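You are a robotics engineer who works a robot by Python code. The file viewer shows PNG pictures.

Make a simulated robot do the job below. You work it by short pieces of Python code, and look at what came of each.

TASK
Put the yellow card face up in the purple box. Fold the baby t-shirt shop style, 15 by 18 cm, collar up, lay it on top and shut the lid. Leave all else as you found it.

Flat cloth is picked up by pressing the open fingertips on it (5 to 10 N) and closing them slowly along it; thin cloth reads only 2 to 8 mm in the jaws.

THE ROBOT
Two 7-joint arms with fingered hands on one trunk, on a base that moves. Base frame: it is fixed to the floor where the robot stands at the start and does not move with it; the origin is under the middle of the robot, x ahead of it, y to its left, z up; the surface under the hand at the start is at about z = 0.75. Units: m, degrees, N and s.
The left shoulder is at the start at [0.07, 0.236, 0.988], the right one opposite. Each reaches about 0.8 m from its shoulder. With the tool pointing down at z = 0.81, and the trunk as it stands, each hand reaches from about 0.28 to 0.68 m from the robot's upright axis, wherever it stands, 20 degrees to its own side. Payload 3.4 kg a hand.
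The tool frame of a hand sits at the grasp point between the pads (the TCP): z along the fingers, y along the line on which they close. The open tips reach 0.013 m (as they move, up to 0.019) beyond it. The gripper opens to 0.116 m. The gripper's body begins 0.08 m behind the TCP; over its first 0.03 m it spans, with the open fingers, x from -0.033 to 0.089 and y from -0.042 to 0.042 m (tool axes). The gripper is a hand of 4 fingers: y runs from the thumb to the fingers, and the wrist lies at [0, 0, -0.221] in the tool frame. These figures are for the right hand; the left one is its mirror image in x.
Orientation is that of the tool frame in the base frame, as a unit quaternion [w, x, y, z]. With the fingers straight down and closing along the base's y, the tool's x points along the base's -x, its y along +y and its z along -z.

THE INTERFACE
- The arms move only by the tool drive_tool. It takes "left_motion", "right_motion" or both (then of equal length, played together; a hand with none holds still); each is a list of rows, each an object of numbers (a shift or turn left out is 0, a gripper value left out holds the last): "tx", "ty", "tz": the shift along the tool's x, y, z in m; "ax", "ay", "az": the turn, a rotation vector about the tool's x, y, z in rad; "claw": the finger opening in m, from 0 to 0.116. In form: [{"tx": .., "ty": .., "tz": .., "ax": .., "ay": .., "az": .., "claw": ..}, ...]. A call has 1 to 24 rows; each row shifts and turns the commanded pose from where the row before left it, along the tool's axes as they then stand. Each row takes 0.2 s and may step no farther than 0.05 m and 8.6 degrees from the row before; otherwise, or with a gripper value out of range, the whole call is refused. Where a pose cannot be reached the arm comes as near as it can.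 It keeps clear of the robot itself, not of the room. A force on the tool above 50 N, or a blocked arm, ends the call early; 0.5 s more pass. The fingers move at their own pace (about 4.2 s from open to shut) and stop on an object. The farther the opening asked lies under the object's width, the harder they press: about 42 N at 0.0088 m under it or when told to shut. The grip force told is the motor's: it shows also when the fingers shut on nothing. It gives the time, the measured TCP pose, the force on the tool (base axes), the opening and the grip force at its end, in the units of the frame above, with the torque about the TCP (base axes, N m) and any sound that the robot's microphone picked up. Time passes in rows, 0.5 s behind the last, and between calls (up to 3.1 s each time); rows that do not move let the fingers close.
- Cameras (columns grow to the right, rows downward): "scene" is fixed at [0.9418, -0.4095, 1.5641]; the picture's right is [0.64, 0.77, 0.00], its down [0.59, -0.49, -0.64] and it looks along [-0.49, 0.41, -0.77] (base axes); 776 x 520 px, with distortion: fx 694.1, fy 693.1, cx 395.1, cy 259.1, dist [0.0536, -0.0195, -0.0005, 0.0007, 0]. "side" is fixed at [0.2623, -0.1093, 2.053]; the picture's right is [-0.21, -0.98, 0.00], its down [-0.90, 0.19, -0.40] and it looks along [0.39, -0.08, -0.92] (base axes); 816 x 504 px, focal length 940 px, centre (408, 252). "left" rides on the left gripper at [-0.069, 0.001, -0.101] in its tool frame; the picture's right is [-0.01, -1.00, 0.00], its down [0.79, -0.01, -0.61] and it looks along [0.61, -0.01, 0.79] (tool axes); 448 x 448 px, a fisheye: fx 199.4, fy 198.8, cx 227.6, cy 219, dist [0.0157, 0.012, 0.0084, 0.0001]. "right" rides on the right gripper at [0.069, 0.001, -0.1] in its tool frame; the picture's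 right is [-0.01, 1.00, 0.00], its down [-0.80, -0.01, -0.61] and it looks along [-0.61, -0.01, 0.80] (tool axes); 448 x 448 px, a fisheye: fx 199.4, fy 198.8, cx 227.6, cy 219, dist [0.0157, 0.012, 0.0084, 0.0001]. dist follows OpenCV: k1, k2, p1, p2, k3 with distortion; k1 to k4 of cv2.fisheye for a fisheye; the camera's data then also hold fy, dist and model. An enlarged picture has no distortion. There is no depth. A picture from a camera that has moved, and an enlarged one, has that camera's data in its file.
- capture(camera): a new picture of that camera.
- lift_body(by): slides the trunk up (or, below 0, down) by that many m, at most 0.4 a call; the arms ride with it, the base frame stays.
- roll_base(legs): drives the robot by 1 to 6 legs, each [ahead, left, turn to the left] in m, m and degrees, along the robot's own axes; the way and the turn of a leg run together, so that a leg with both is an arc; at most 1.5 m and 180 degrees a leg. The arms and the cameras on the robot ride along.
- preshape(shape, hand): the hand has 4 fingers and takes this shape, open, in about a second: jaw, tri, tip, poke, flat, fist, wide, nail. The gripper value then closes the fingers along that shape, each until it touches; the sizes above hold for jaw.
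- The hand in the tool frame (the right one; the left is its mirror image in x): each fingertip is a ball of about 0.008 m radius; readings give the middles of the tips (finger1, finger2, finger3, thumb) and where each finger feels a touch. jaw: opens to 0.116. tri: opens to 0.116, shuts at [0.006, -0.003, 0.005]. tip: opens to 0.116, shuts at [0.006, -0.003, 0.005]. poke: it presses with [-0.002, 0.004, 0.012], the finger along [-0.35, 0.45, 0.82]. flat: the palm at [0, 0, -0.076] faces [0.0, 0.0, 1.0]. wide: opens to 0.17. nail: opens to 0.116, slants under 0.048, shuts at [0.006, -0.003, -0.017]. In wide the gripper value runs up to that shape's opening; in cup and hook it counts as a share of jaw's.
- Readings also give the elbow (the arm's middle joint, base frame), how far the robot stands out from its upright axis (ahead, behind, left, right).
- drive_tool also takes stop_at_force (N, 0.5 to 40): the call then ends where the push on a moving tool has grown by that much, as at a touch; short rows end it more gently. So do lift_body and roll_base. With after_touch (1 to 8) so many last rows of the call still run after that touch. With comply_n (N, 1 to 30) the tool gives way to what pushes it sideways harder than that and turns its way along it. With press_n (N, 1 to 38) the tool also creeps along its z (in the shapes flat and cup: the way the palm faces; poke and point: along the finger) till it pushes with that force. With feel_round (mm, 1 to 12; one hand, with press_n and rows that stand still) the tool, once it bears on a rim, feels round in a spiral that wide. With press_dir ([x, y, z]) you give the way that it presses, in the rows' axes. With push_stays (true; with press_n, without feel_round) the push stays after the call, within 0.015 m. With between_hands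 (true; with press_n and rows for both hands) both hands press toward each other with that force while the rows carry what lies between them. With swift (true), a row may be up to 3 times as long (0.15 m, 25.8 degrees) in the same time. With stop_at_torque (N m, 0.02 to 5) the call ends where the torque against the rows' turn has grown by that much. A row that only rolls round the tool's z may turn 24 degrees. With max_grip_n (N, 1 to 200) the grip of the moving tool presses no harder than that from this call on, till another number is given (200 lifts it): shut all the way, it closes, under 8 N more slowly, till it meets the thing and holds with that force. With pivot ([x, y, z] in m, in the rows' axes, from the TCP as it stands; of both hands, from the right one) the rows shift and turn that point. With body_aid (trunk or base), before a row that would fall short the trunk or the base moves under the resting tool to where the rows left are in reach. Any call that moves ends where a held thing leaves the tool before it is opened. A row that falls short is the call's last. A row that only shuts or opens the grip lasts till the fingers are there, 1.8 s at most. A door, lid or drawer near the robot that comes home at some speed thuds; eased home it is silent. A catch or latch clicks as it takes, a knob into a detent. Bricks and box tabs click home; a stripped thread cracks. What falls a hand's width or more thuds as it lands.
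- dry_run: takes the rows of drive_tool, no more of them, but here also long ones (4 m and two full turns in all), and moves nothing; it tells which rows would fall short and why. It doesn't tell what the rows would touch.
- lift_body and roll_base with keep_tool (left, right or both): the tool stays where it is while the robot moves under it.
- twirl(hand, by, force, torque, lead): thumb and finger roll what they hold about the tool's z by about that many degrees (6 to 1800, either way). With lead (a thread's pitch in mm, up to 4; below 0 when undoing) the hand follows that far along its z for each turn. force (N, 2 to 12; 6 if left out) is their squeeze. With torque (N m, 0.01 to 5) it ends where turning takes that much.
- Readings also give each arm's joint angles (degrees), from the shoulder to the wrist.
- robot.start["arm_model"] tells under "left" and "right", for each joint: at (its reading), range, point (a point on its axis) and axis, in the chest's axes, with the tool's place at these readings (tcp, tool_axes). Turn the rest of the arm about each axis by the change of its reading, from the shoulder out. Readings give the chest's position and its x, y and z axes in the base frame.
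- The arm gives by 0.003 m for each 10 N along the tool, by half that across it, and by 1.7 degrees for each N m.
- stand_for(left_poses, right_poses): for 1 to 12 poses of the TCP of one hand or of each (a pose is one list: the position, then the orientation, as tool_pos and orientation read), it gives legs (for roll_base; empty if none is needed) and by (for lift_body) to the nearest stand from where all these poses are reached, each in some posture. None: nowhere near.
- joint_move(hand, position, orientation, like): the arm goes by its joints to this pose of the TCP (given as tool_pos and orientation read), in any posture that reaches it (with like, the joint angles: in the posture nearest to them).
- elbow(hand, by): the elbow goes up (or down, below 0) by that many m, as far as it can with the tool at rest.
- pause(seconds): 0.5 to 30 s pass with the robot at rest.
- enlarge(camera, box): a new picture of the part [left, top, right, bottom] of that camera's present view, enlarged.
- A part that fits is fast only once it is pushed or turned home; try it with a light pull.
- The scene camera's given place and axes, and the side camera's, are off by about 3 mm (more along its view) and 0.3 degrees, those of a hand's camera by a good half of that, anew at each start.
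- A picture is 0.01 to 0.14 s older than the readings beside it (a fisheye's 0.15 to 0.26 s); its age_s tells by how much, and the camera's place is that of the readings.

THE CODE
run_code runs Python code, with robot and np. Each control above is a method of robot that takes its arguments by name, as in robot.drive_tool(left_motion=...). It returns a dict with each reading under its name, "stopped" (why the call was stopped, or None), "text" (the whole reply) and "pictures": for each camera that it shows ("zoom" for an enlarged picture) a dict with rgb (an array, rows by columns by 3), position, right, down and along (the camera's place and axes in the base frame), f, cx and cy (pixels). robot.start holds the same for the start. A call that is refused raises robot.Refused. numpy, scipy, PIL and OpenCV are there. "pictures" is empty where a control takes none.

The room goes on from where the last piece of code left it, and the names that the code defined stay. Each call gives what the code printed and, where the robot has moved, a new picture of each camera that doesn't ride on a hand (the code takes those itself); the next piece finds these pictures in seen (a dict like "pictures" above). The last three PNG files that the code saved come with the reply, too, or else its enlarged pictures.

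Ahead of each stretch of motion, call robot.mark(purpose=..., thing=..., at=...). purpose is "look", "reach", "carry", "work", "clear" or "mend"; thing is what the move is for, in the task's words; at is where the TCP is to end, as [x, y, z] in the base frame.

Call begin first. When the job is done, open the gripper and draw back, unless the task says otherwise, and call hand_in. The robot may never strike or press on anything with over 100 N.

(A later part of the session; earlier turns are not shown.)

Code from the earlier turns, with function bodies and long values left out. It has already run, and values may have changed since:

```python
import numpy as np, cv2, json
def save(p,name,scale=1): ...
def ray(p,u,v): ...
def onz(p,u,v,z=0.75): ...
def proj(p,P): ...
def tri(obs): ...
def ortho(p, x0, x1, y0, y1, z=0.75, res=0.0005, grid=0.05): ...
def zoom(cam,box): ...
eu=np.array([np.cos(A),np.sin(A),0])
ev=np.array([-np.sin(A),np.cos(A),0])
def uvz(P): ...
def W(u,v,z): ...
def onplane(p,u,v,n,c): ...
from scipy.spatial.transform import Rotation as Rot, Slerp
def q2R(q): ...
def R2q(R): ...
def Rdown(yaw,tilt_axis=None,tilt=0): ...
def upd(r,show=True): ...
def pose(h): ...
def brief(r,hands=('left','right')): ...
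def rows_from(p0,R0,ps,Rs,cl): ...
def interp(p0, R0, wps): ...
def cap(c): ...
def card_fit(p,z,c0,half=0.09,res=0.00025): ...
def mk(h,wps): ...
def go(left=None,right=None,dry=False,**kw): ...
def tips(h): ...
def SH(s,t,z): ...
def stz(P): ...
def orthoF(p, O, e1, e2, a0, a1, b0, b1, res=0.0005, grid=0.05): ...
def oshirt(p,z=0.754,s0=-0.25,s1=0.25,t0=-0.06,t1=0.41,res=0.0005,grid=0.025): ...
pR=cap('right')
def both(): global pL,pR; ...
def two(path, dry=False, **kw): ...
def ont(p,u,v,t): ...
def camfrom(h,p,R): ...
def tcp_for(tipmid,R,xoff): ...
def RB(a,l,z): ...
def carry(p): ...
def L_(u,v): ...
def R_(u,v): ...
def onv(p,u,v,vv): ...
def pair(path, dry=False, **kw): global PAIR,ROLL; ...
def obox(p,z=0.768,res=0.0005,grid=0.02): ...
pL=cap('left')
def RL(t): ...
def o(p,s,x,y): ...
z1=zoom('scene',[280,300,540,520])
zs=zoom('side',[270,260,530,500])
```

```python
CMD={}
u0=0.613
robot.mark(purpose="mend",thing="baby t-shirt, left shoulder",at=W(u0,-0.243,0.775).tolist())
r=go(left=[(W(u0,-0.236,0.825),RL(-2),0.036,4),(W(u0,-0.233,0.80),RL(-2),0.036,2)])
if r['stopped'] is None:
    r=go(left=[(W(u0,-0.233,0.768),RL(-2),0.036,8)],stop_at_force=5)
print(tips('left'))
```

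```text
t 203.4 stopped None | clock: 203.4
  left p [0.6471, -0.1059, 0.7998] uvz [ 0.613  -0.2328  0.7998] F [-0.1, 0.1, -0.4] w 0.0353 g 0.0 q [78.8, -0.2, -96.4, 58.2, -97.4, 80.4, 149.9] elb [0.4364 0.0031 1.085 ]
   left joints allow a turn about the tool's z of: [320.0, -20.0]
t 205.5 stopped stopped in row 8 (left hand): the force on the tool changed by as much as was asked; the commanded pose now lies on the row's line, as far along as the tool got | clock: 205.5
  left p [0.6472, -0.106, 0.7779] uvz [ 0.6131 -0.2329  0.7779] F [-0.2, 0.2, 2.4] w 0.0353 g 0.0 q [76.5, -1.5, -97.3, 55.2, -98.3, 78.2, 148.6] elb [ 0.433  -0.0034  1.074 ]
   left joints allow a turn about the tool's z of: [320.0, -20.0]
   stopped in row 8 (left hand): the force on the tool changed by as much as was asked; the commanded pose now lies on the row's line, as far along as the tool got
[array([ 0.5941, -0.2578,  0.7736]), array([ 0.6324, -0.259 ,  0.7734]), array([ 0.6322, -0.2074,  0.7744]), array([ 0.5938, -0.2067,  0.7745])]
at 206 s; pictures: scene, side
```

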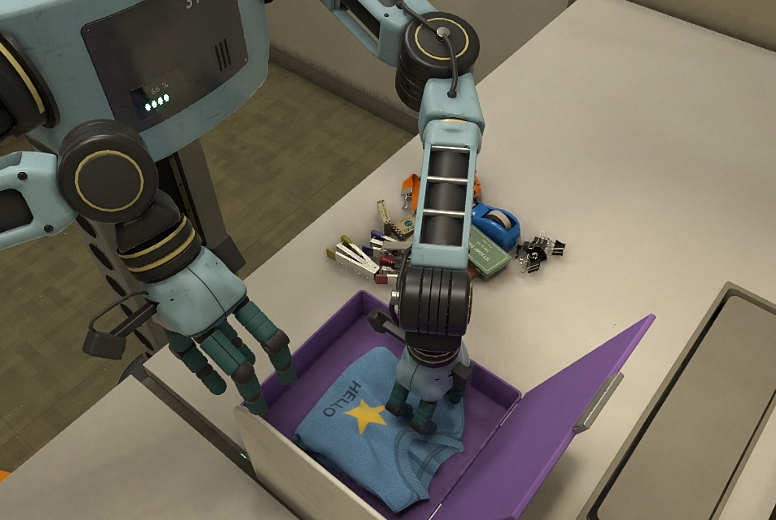

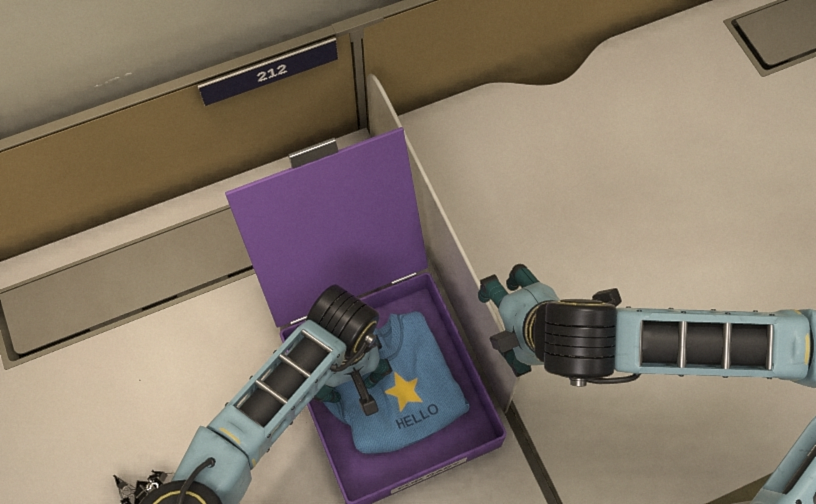

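```python
both()
z1=zoom('scene',[280,300,540,520]); save(z1,'z1.png',1.3)
```

```text
at 206 s; pictures: lr.png, z1.png
```

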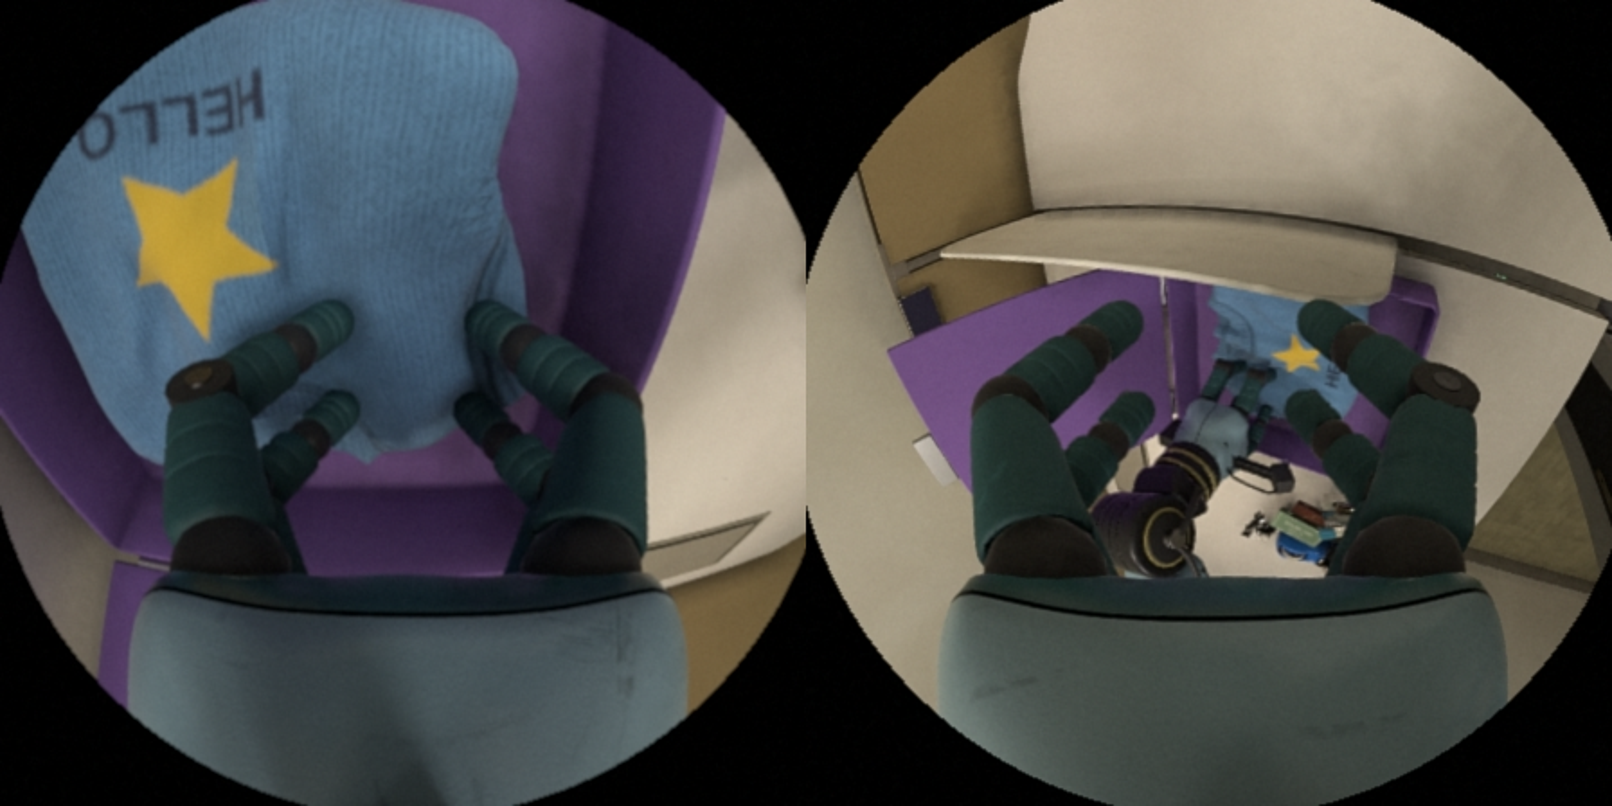

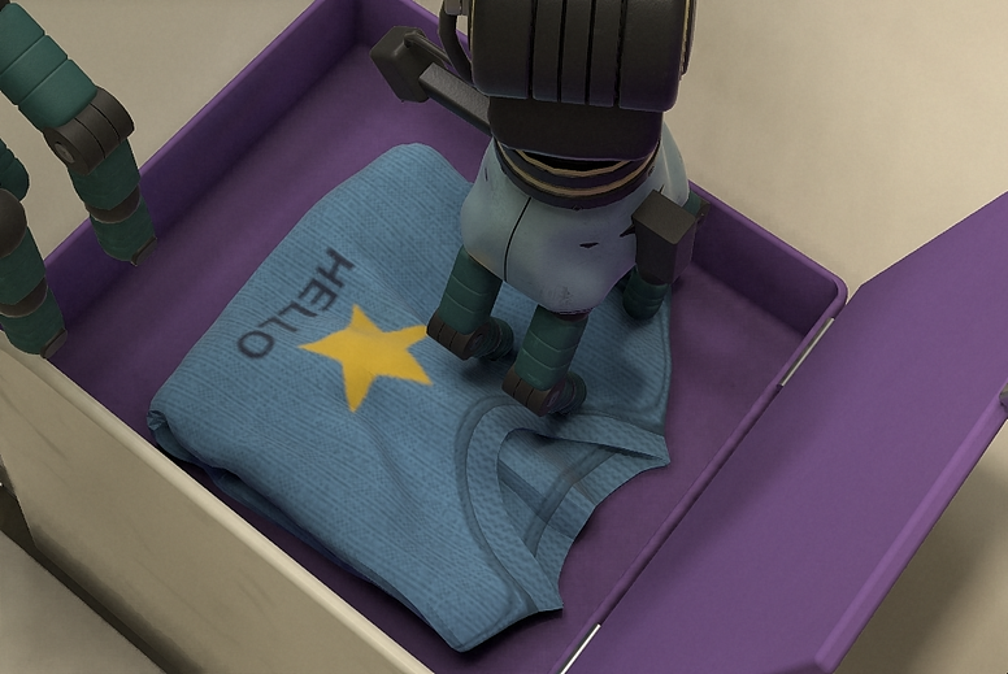

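```python
CMD={}
p0,R0=pose('left')
r=go(left=[(p0,R0,0.036,2)]+[(p0-ev*0.011*k/6,R0,max(0,0.036-0.0045*k),1) for k in range(1,7)]+[(None,None,0.0,4)],press_n=6)
if r['stopped'] is None and r['left_width']>0.004:
    CMD={}
    r=go(left=[(W(u0,-0.256,0.805),RL(20),0.0,4),(W(u0,-0.283,0.815),RL(56),0.0,6)])
```

```text
t 208.1 stopped None | clock: 208.1
  left p [0.6488, -0.1159, 0.7748] uvz [ 0.6127 -0.2429  0.7748] F [0.0, 2.9, 6.8] w 0.0212 g 29.5 q [76.0, -4.4, -97.5, 51.6, -98.4, 78.2, 148.0] elb [ 0.4302 -0.0171  1.072 ]
   left joints allow a turn about the tool's z of: [320.0, -20.0]
t 210.5 stopped None | clock: 210.5
  left p [0.6578, -0.1549, 0.8129] uvz [ 0.6137 -0.2829  0.8129] F [-0.7, -0.5, -3.5] w 0.0176 g 29.7 q [53.4, 20.4, -70.8, 70.6, -73.5, 48.1, 113.3] elb [0.3873 0.1029 0.99  ]
   left joints allow a turn about the tool's z of: [280.0, -60.0]
at 211 s; pictures: scene, side
```

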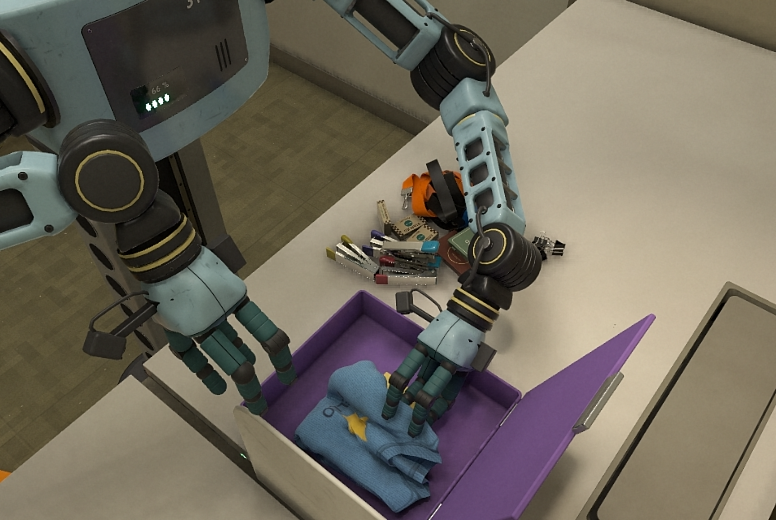

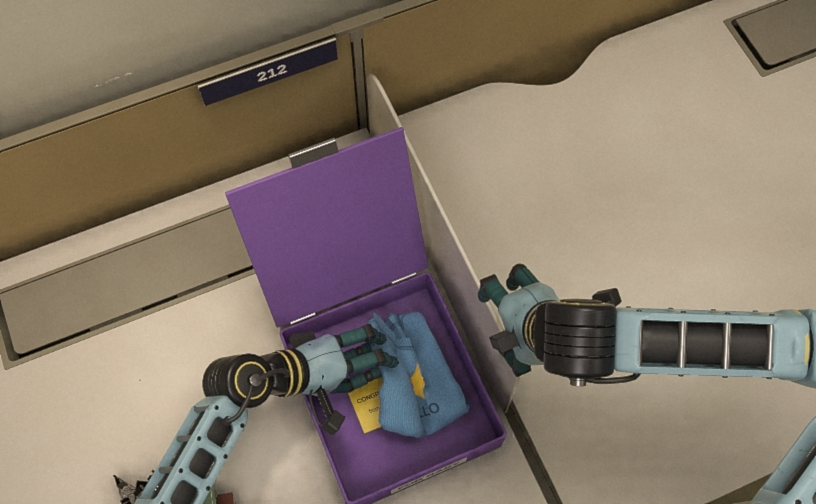

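```python
both()
z1=zoom('scene',[280,300,540,520]); save(z1,'z1.png',1.3)
z2=zoom('left',[170,40,360,280]); 
im=z2['rgb'].astype(float); im=np.clip((im/255)**0.65*255,0,255).astype(np.uint8)
save(im,'z2.png',1.8)
```

```text
at 211 s; pictures: lr.png, z1.png, z2.png
```

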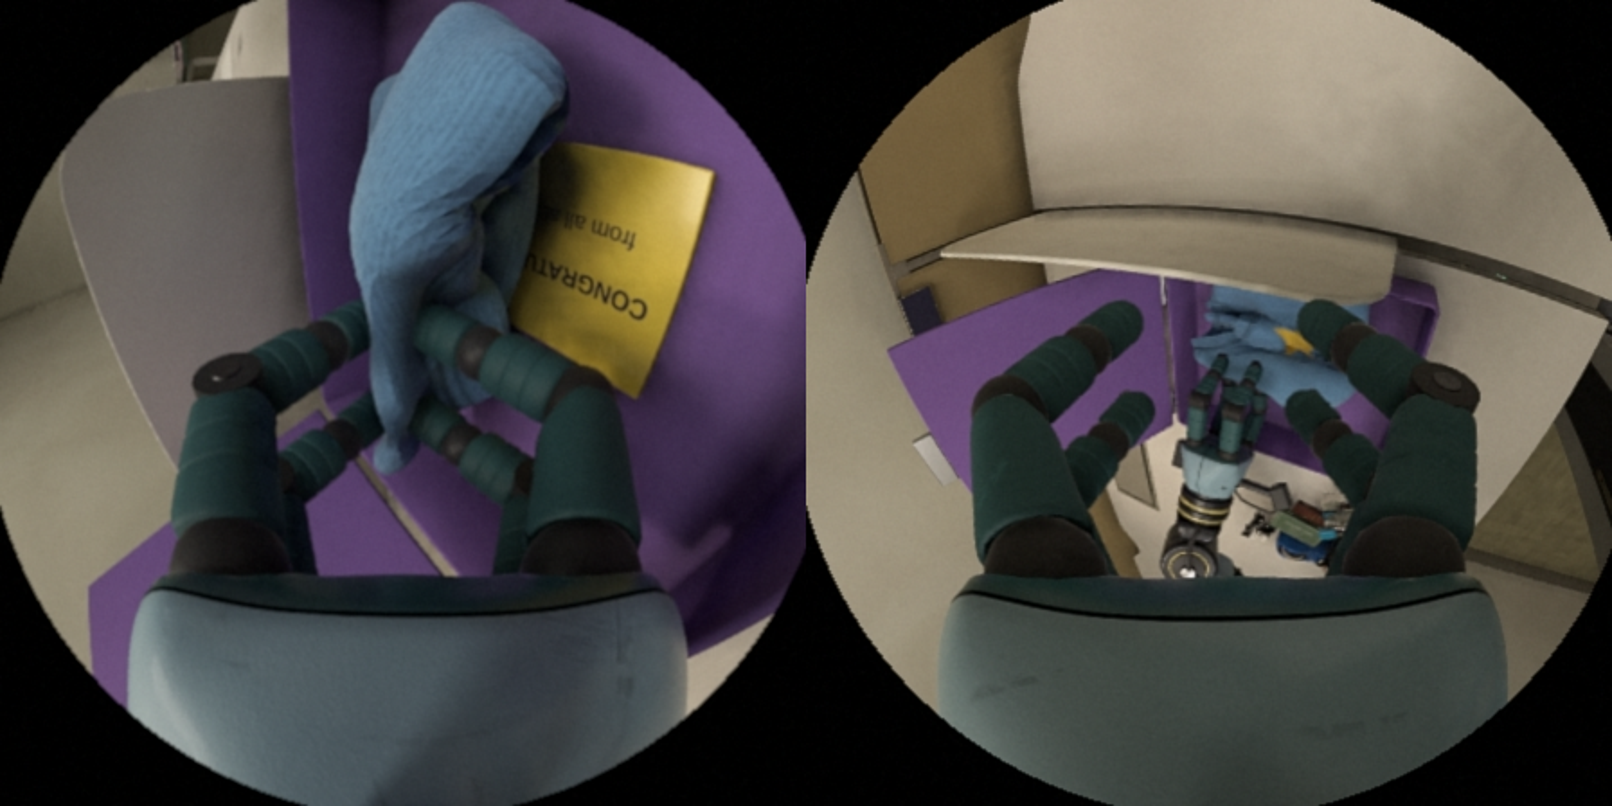

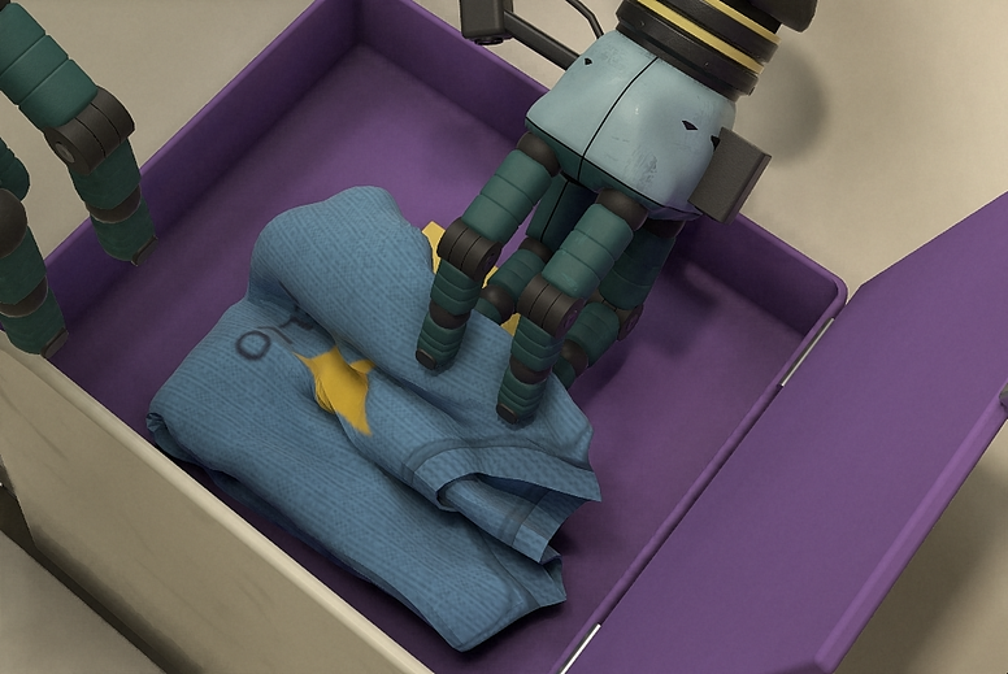

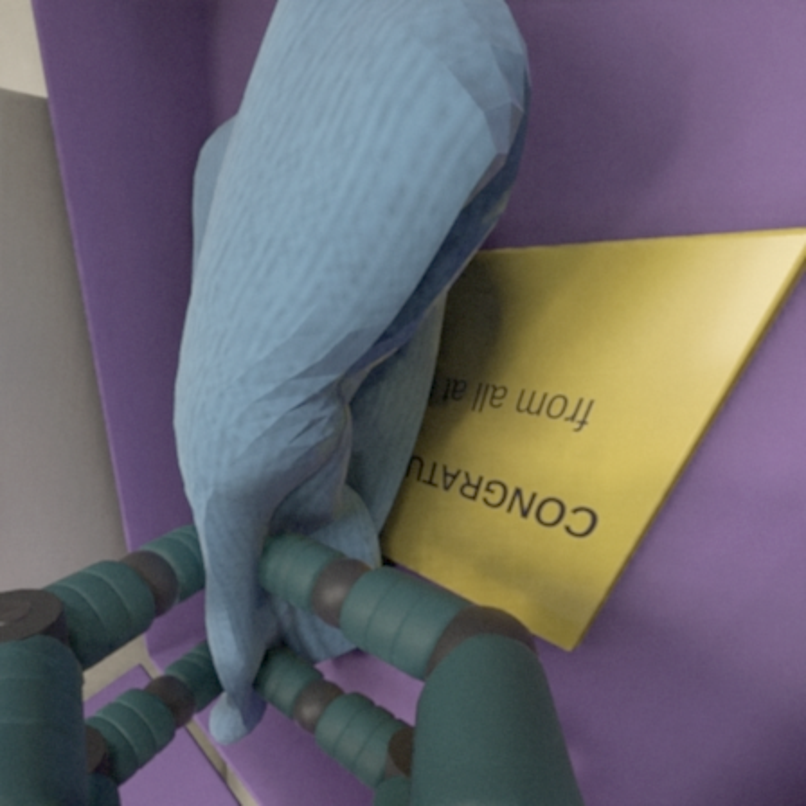

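```python
RA=Rot.from_rotvec(eu*np.radians(-5)).as_matrix()@Rdown(101.5,ev,-28)
robot.mark(purpose="mend",thing="baby t-shirt, left shoulder flap",at=W(u0,-0.258,0.780).tolist())
CMD['right']=None
r=go(left=[(W(u0,-0.280,0.798),RL(56),0,3),(W(u0,-0.270,0.787),RL(46),0,3),(W(u0,-0.258,0.780),RL(31),0,4)],
     right=[(W(0.55,-0.35,0.99),RA,0.012,5),(W(0.565,-0.332,0.95),RA,0.012,5)])
```

```text
t 213.9 stopped None | clock: 213.9
  left p [0.6524, -0.1307, 0.7793] uvz [ 0.6132 -0.2581  0.7793] F [0.2, -2.0, 1.9] w 0.0169 g 29.9 q [65.5, 16.9, -85.0, 70.4, -89.8, 55.3, 136.1] elb [0.4153 0.0849 1.031 ]
  right p [0.6199, -0.2125, 0.9501] uvz [ 0.5651 -0.3318  0.9501] F [-0.2, 0.7, -1.0] w 0.0112 g 0.0 q [110.1, 42.0, -109.0, 125.6, -109.8, 78.4, 84.9] elb [ 0.3794 -0.6028  1.208 ]
   left joints allow a turn about the tool's z of: [300.0, -30.0]
   right joints allow a turn about the tool's z of: [90.0, -260.0]
at 214 s; pictures: scene, side
```

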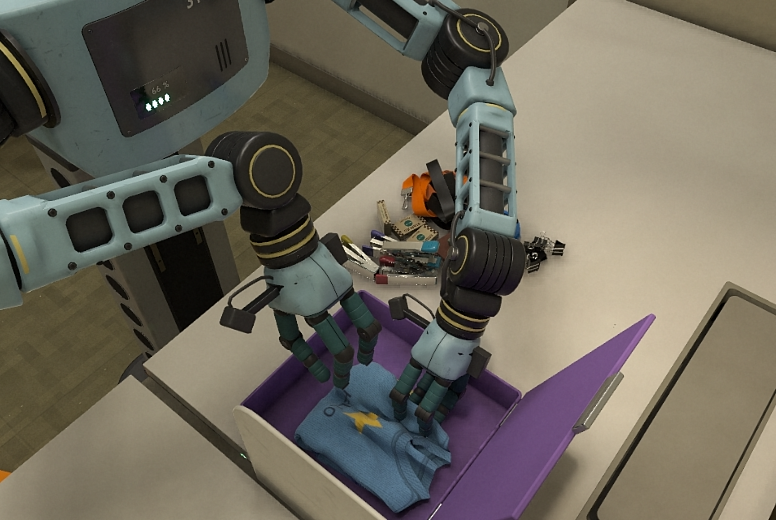

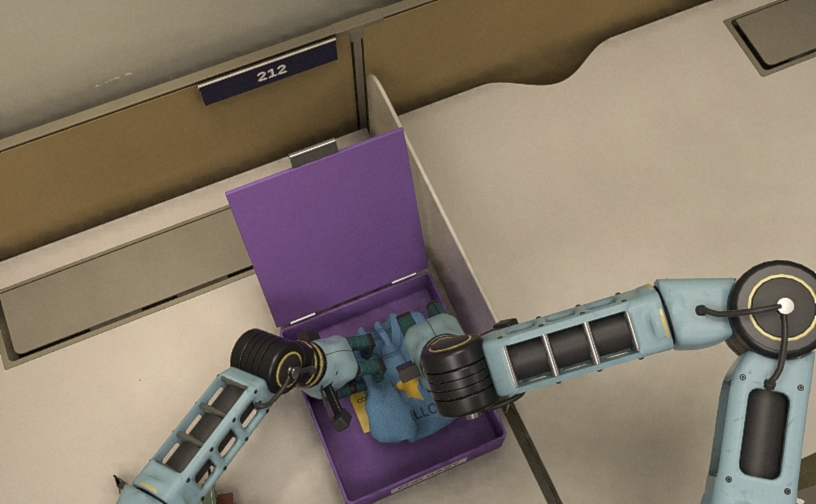

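```python
both()
z1=zoom('scene',[230,260,540,520]); save(z1,'z1.png',1.3)
zs=zoom('side',[270,240,560,500]); save(zs,'zs.png',1.3)
print(uvz(pR['position']))
```

```text
[ 0.5178 -0.393   1.0445]
at 214 s; pictures: lr.png, z1.png, zs.png
```

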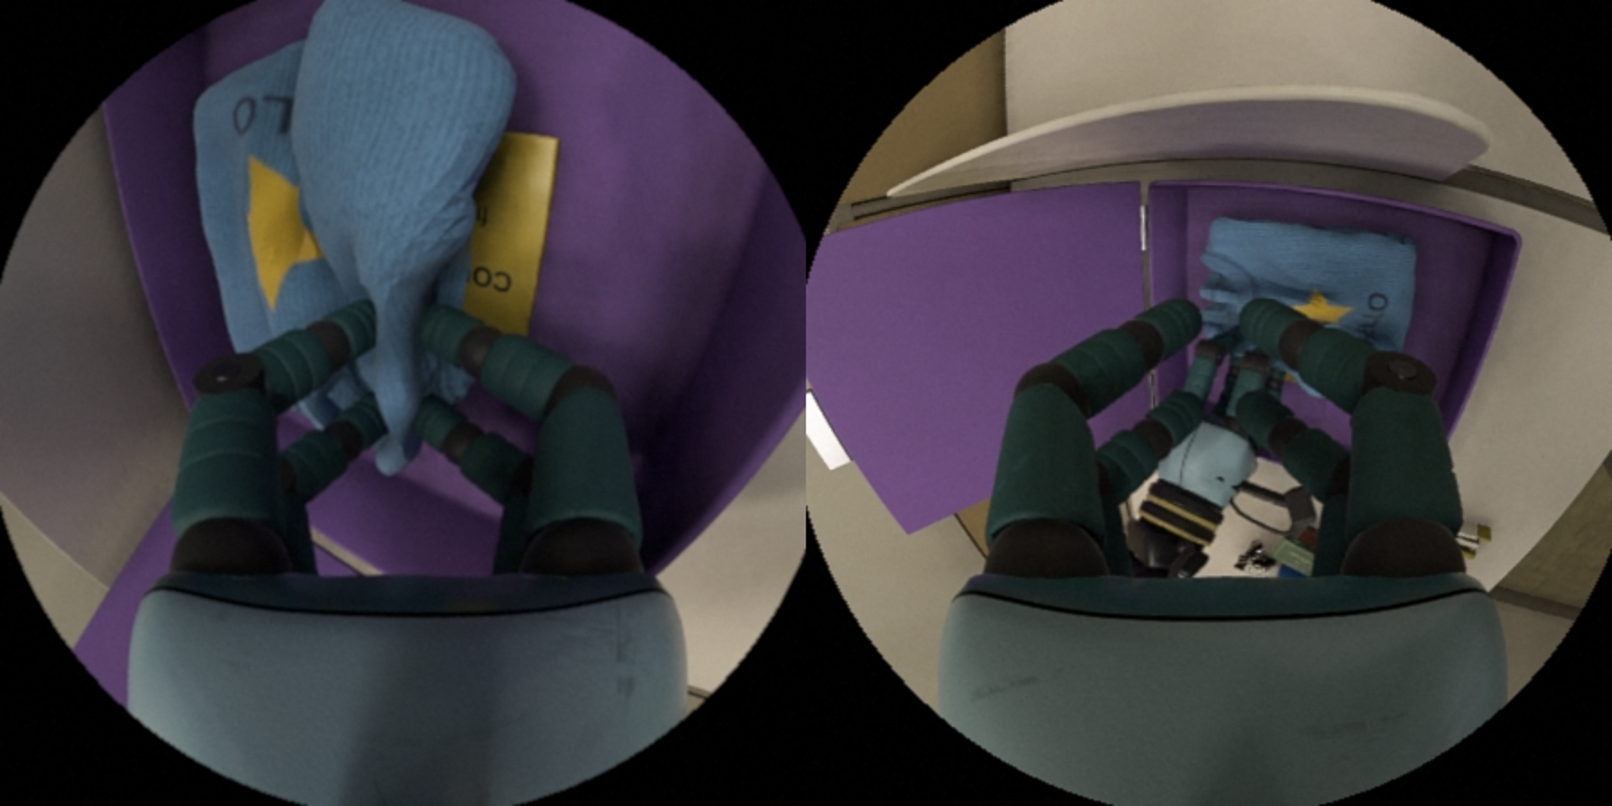

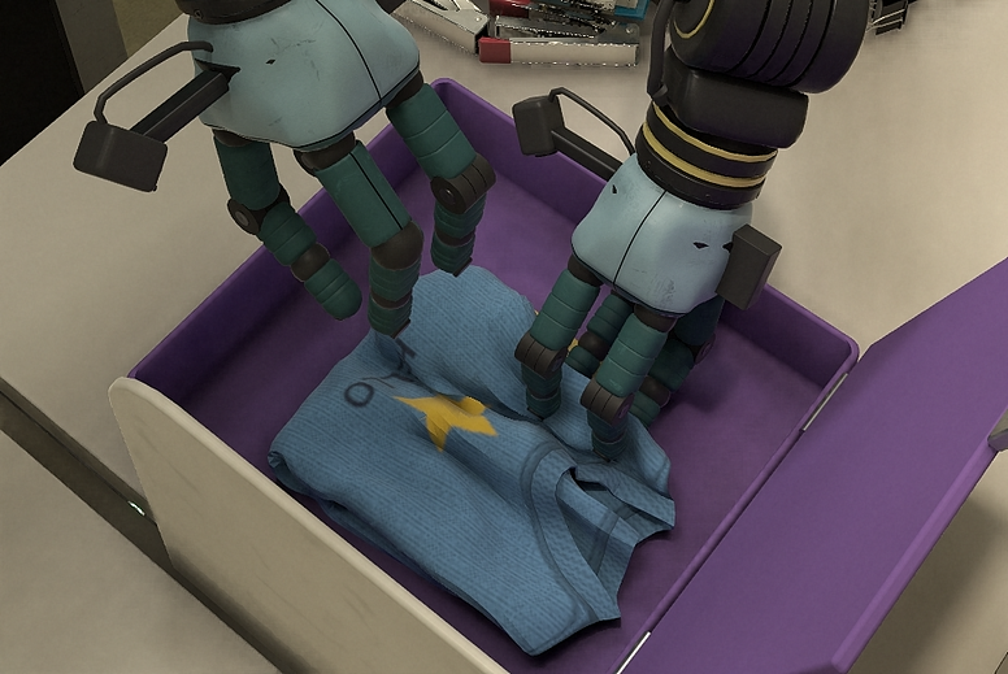

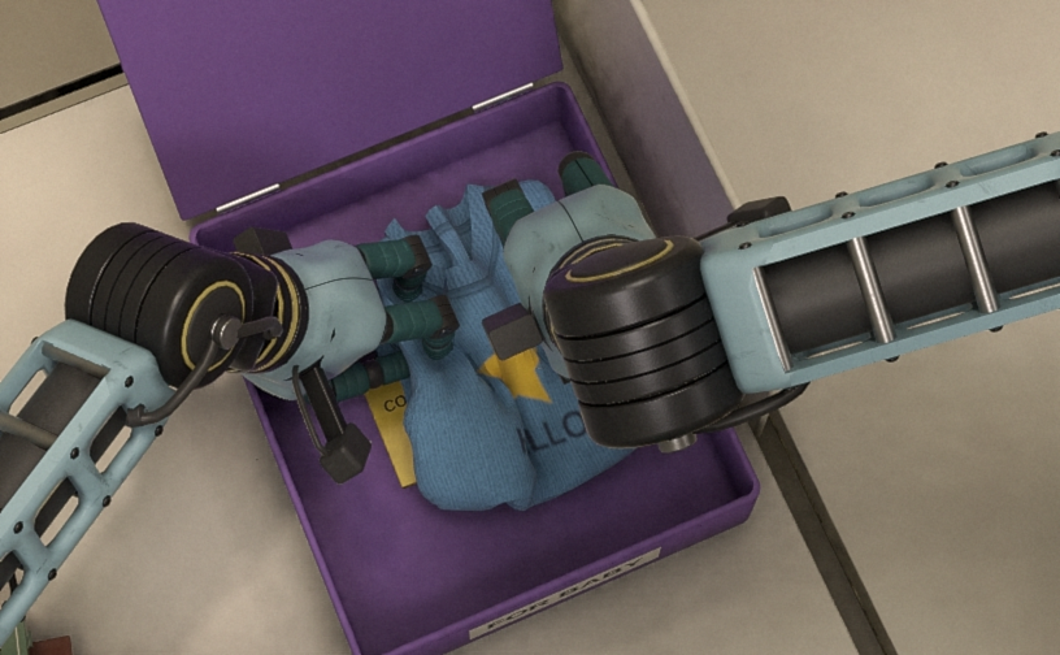

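```python
z2=zoom('left',[190,80,310,240]); 
im=z2['rgb'].astype(float); im=np.clip((im/255)**0.6*255,0,255).astype(np.uint8)
save(im,'z2.png',2)
X,e=tri([o(z1,1.3,755,262),o(zs,1.3,262,243)]); pl,Rl=pose('left'); print('block in left tool',Rl.T@(X-pl),e)
for (x,y) in [(1150,88),(1350,88),(1440,105)]:
    print('div top',uvz(onz(*R_(x,y),0.93)))
for (x,y) in [(1200,160),(1440,177)]:
    print('div foot',uvz(onz(*R_(x,y),0.75)))
for (x,y) in [(1215,218),(1300,222),(1412,237)]:
    print('right edge',uvz(onz(*R_(x,y),0.768)))
for (x,y) in [(468,270),(472,380)]:
    print('under cloth',uvz(onz(*L_(x,y),0.757)))
print(tips('left'))
```

```text
block in left tool [ 0.0406 -0.0027 -0.1116] [0.0013, 0.0013]
div top [ 0.6065 -0.4312  0.93  ]
div top [ 0.5363 -0.4269  0.93  ]
div top [ 0.5107 -0.4249  0.93  ]
div foot [ 0.6898 -0.4164  0.75  ]
div foot [ 0.4928 -0.4219  0.75  ]
right edge [ 0.6635 -0.3652  0.768 ]
right edge [ 0.5907 -0.3694  0.768 ]
right edge [ 0.5067 -0.3738  0.768 ]
under cloth [ 0.5807 -0.2499  0.757 ]
under cloth [ 0.6233 -0.2438  0.757 ]
[array([ 0.5945, -0.2705,  0.7828]), array([ 0.6322, -0.2697,  0.7824]), array([ 0.632 , -0.2521,  0.7749]), array([ 0.5941, -0.2508,  0.7741])]
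at 214 s; pictures: z2.png
```

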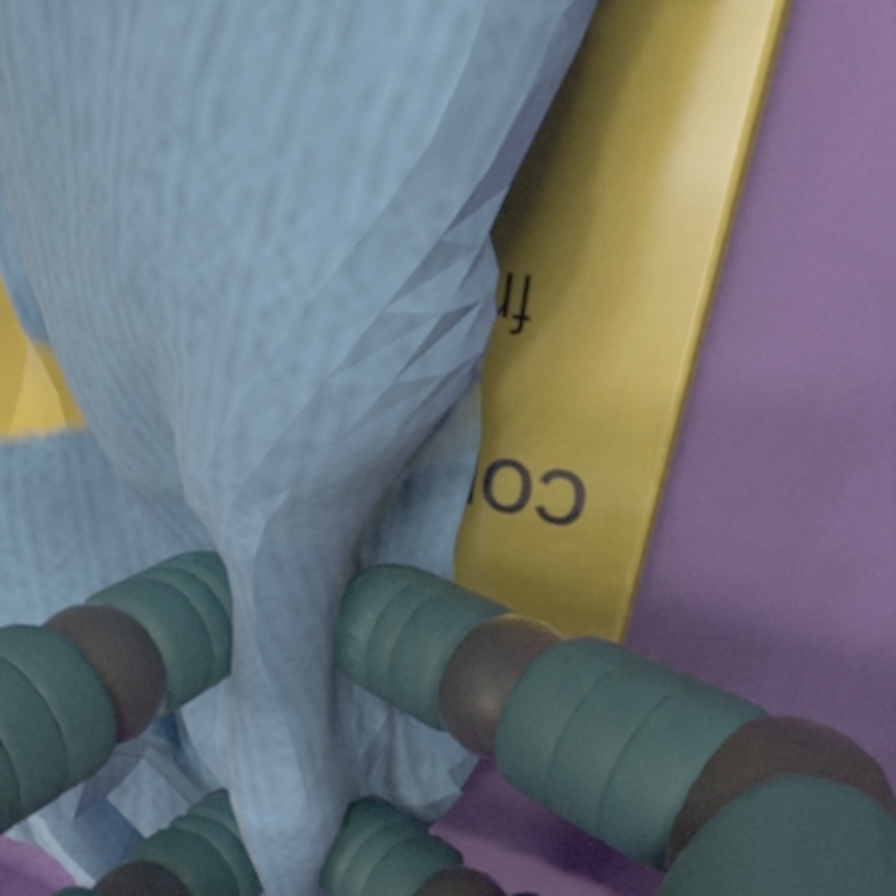

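```python
robot.mark(purpose="mend",thing="baby t-shirt, hold its right side",at=W(0.607,-0.335,0.778).tolist())
w=[(W(0.60,-0.335,0.85),RA,0.012,4),(W(0.607,-0.335,0.80),RA,0.012,3)]
txt=robot.dry_run(right_motion=mk('right',w+[(W(0.607,-0.335,0.77),RA,0.012,2)])[0])['text']; print(txt)
if txt.startswith('every'):
    r=go(right=w)
    if r['stopped'] is None:
        r=go(right=[(W(0.607,-0.335,0.766),RA,0.012,8)],stop_at_force=5)
        print(tips('right'))
```

```text
every row is in reach
right fingertips at the last pose, as now bent (base frame): [[0.656, -0.229, 0.76], [0.649, -0.192, 0.758], [0.672, -0.186, 0.771], [0.68, -0.223, 0.773]]
t 216.0 stopped None | clock: 216.0
  right p [0.6614, -0.2073, 0.7999] uvz [ 0.6068 -0.335   0.7999] F [-0.1, 0.7, 0.0] w 0.0112 g 0.0 q [92.3, 34.3, -119.1, 109.2, -129.6, 64.4, 89.2] elb [ 0.409 -0.573  1.137]
   right joints allow a turn about the tool's z of: [120.0, -280.0]
t 217.8 stopped stopped in row 6 (right hand): the force on the tool changed by as much as was asked; the commanded pose now lies on the row's line, as far along as the tool got | clock: 217.8
  right p [0.6613, -0.2066, 0.7846] uvz [ 0.6068 -0.3343  0.7846] F [-0.4, 0.9, 4.0] w 0.0112 g 0.1 q [90.3, 33.1, -120.2, 107.2, -131.6, 62.7, 90.4] elb [ 0.4109 -0.5683  1.13  ]
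   right joints allow a turn about the tool's z of: [120.0, -280.0]
   stopped in row 6 (right hand): the force on the tool changed by as much as was asked; the commanded pose now lies on the row's line, as far along as the tool got
[array([ 0.5962, -0.3544,  0.7769]), array([ 0.5996, -0.3164,  0.774 ]), array([ 0.6208, -0.3154,  0.7864]), array([ 0.6219, -0.3537,  0.7882])]
at 218 s; pictures: scene, side
```

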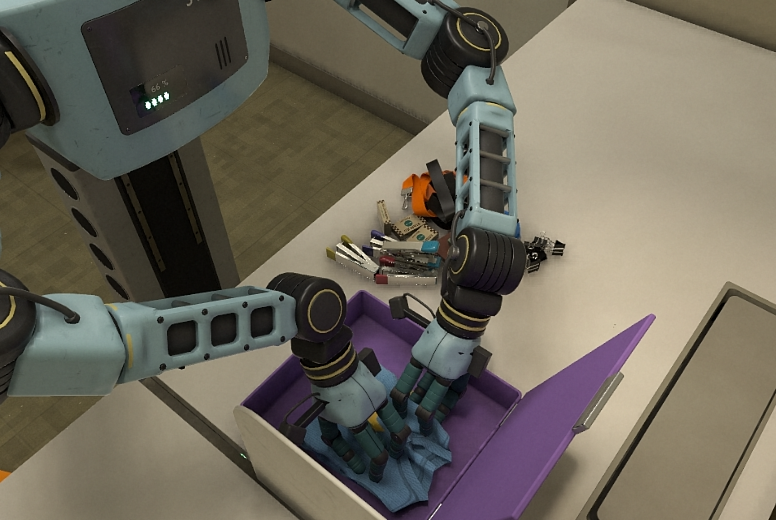

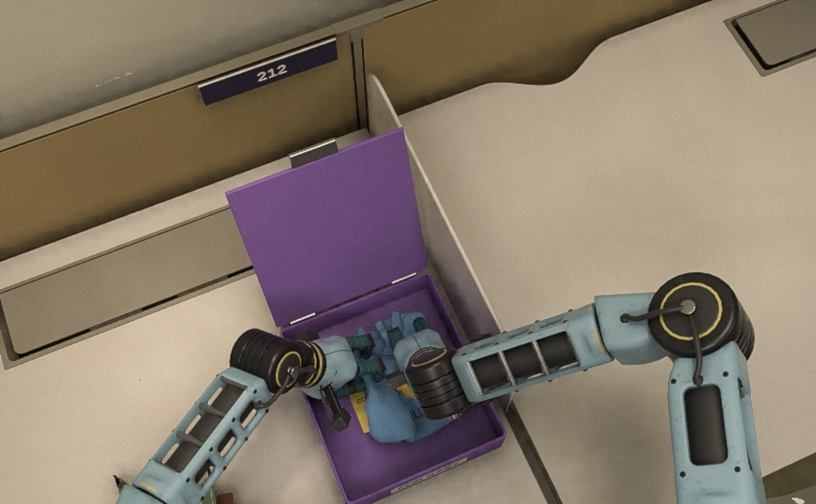

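```python
robot.mark(purpose="mend",thing="baby t-shirt, left shoulder flap",at=W(u0,-0.238,0.779).tolist())
r=go(left=[(W(u0,-0.248,0.778),RL(22),0,2),(W(u0,-0.238,0.779),RL(11),0,3)],stop_at_force=10)
```

```text
t 219.2 stopped None | clock: 219.2
  left p [0.6488, -0.1114, 0.779] uvz [ 0.6136 -0.2385  0.779 ] F [-0.6, -1.8, 2.7] w 0.0162 g 30.1 q [73.3, 8.7, -92.6, 65.3, -96.5, 68.2, 146.8] elb [0.4318 0.0458 1.063 ]
   left joints allow a turn about the tool's z of: [310.0, -20.0]
at 219 s; pictures: scene, side
```

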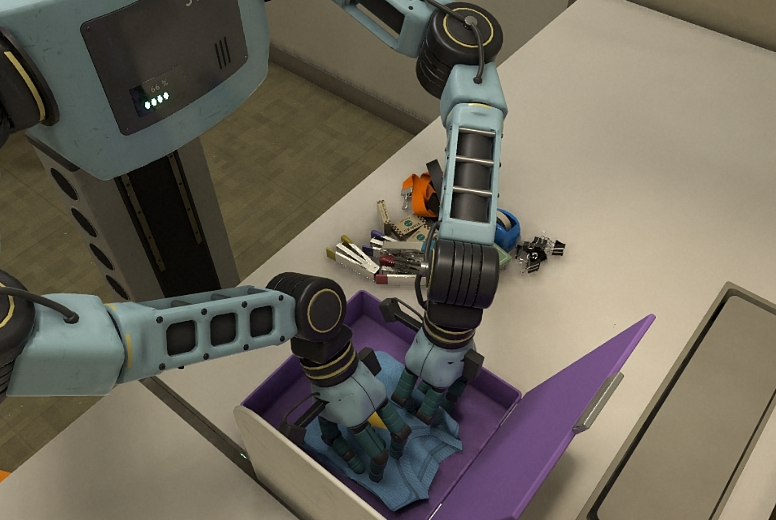

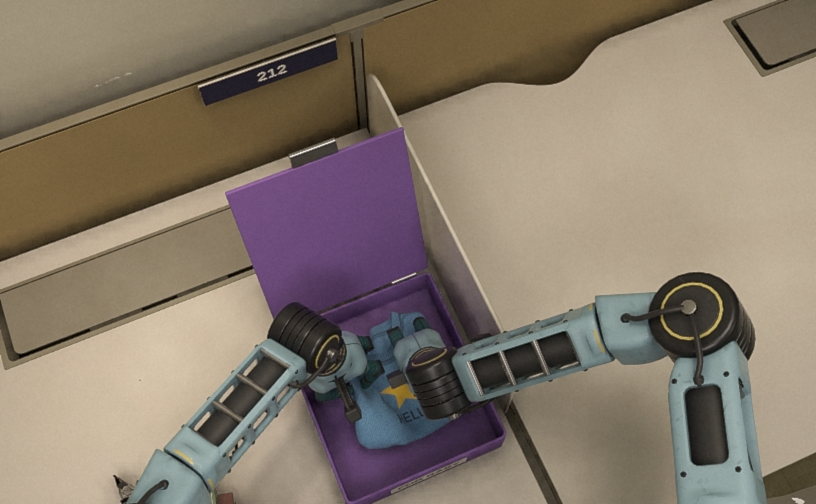

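```python
both()
z1=zoom('scene',[280,300,540,520]); save(z1,'z1.png',1.3)
zs=zoom('side',[270,260,530,500])
save(np.hstack([obox(zs,0.772),obox(pR,0.772),obox(pL,0.772)]),'o.png',1.1)
```

```text
at 220 s; pictures: lr.png, z1.png, o.png
```

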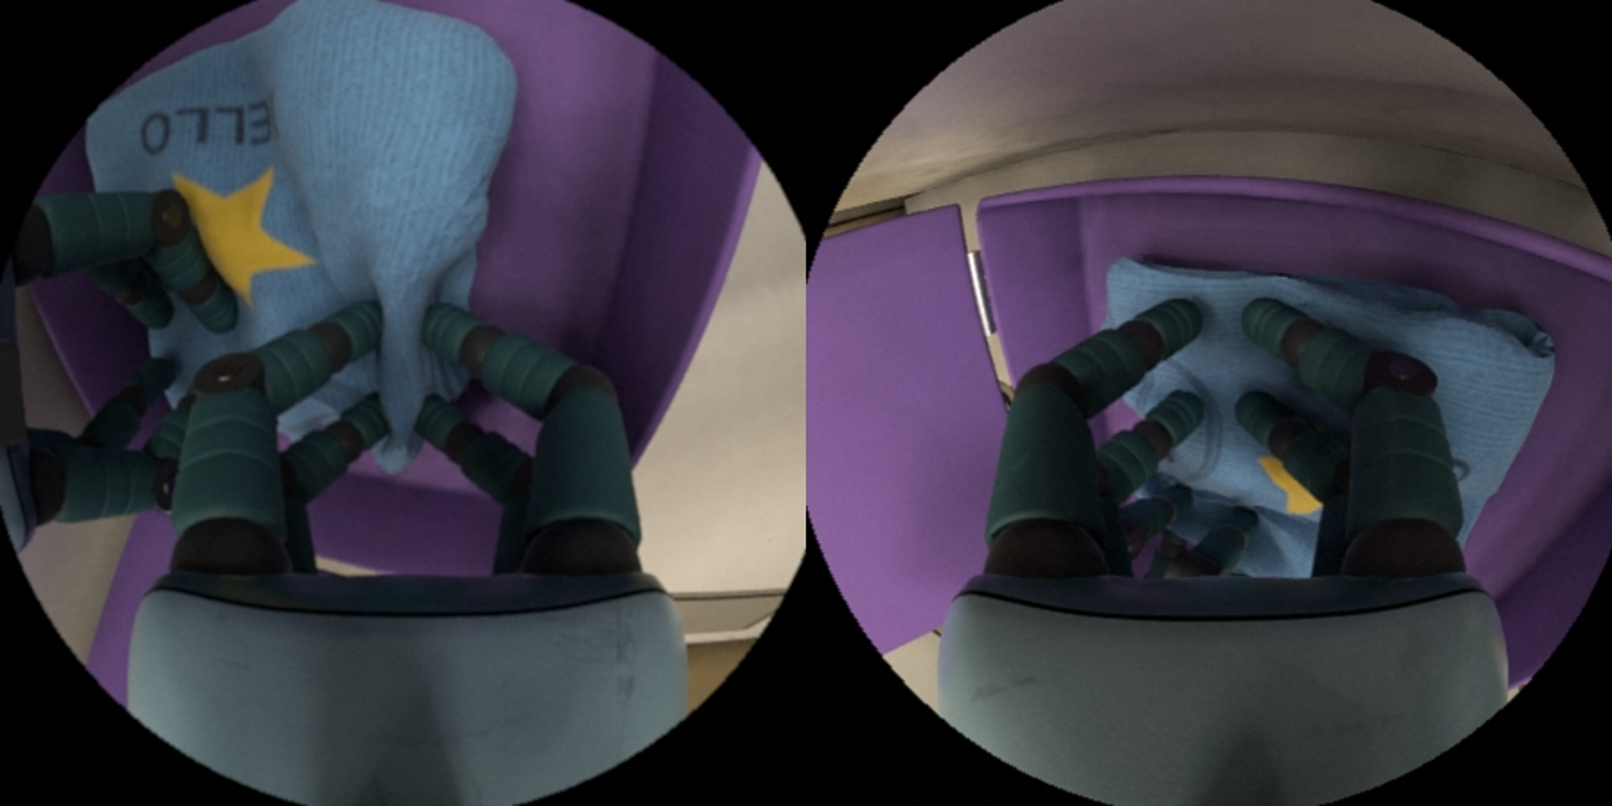

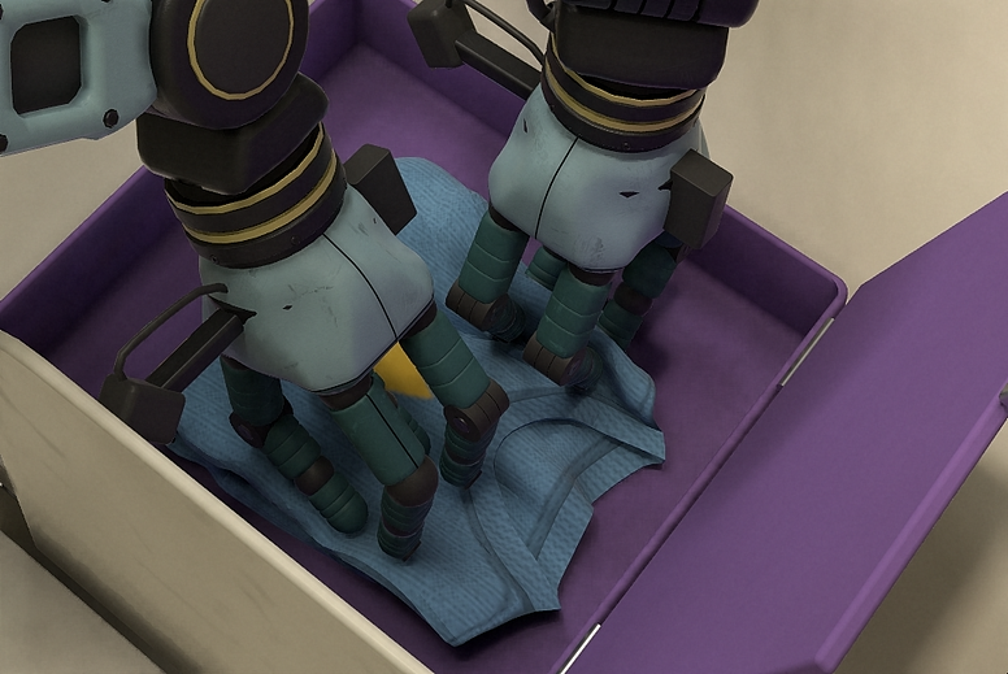

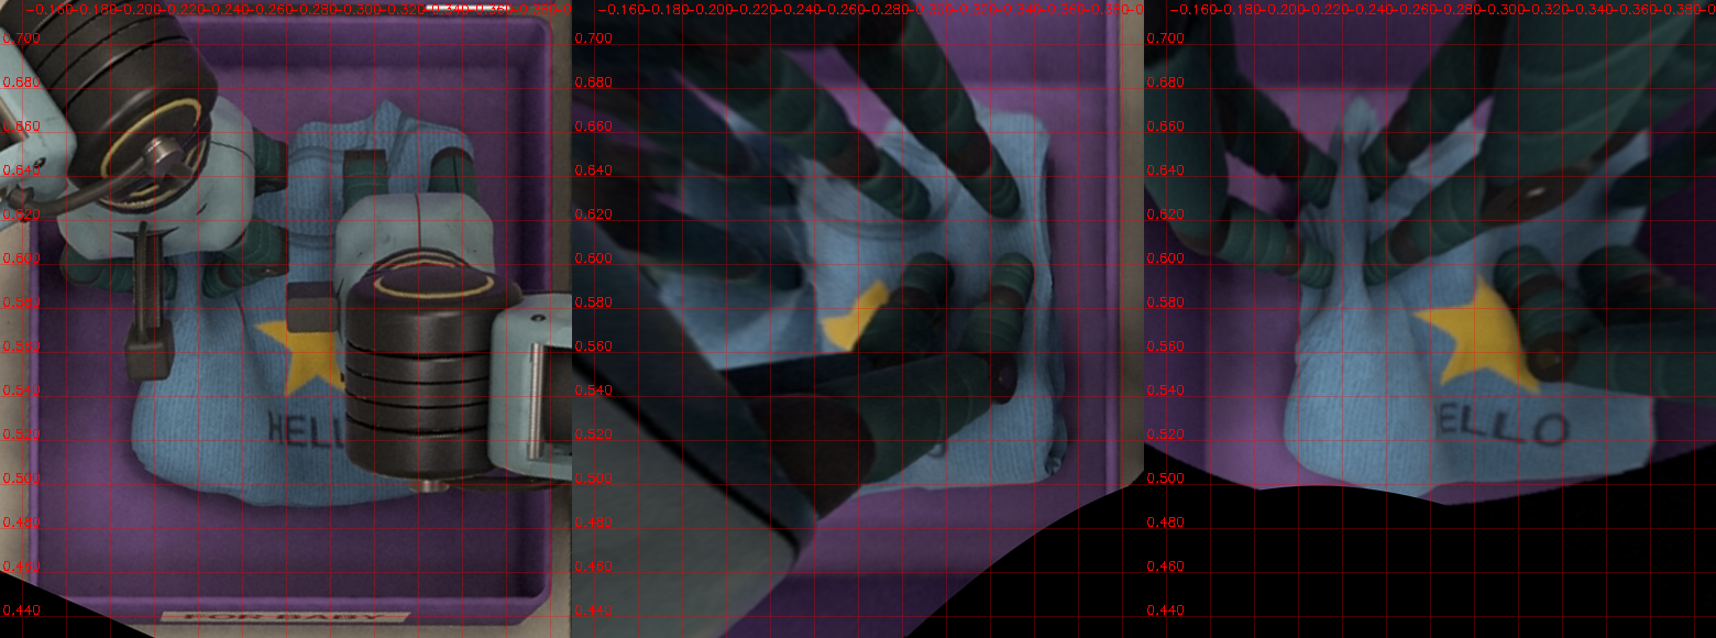

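```python
z2=zoom('left',[205,130,305,260]); 
im=z2['rgb'].astype(float); im=np.clip((im/150)**0.7*255,0,255).astype(np.uint8)
save(im,'z2.png',2)
z3=zoom('scene',[400,360,480,460]); im=z3['rgb'].astype(float); im=np.clip((im/170)**0.7*255,0,255).astype(np.uint8); save(im,'z3.png',1.6)
print(tips('left'))
for (x,y) in [(472,270),(473,380),(515,90)]:
    print('under cloth',uvz(onz(*L_(x,y),0.759)))
```

```text
[array([ 0.5953, -0.251 ,  0.7794]), array([ 0.6327, -0.2494,  0.7793]), array([ 0.6327, -0.2308,  0.7756]), array([ 0.5944, -0.2292,  0.775 ])]
under cloth [ 0.5813 -0.2215  0.759 ]
under cloth [ 0.626  -0.2165  0.759 ]
under cloth [ 0.5217 -0.2128  0.759 ]
at 220 s; pictures: z2.png, z3.png
```

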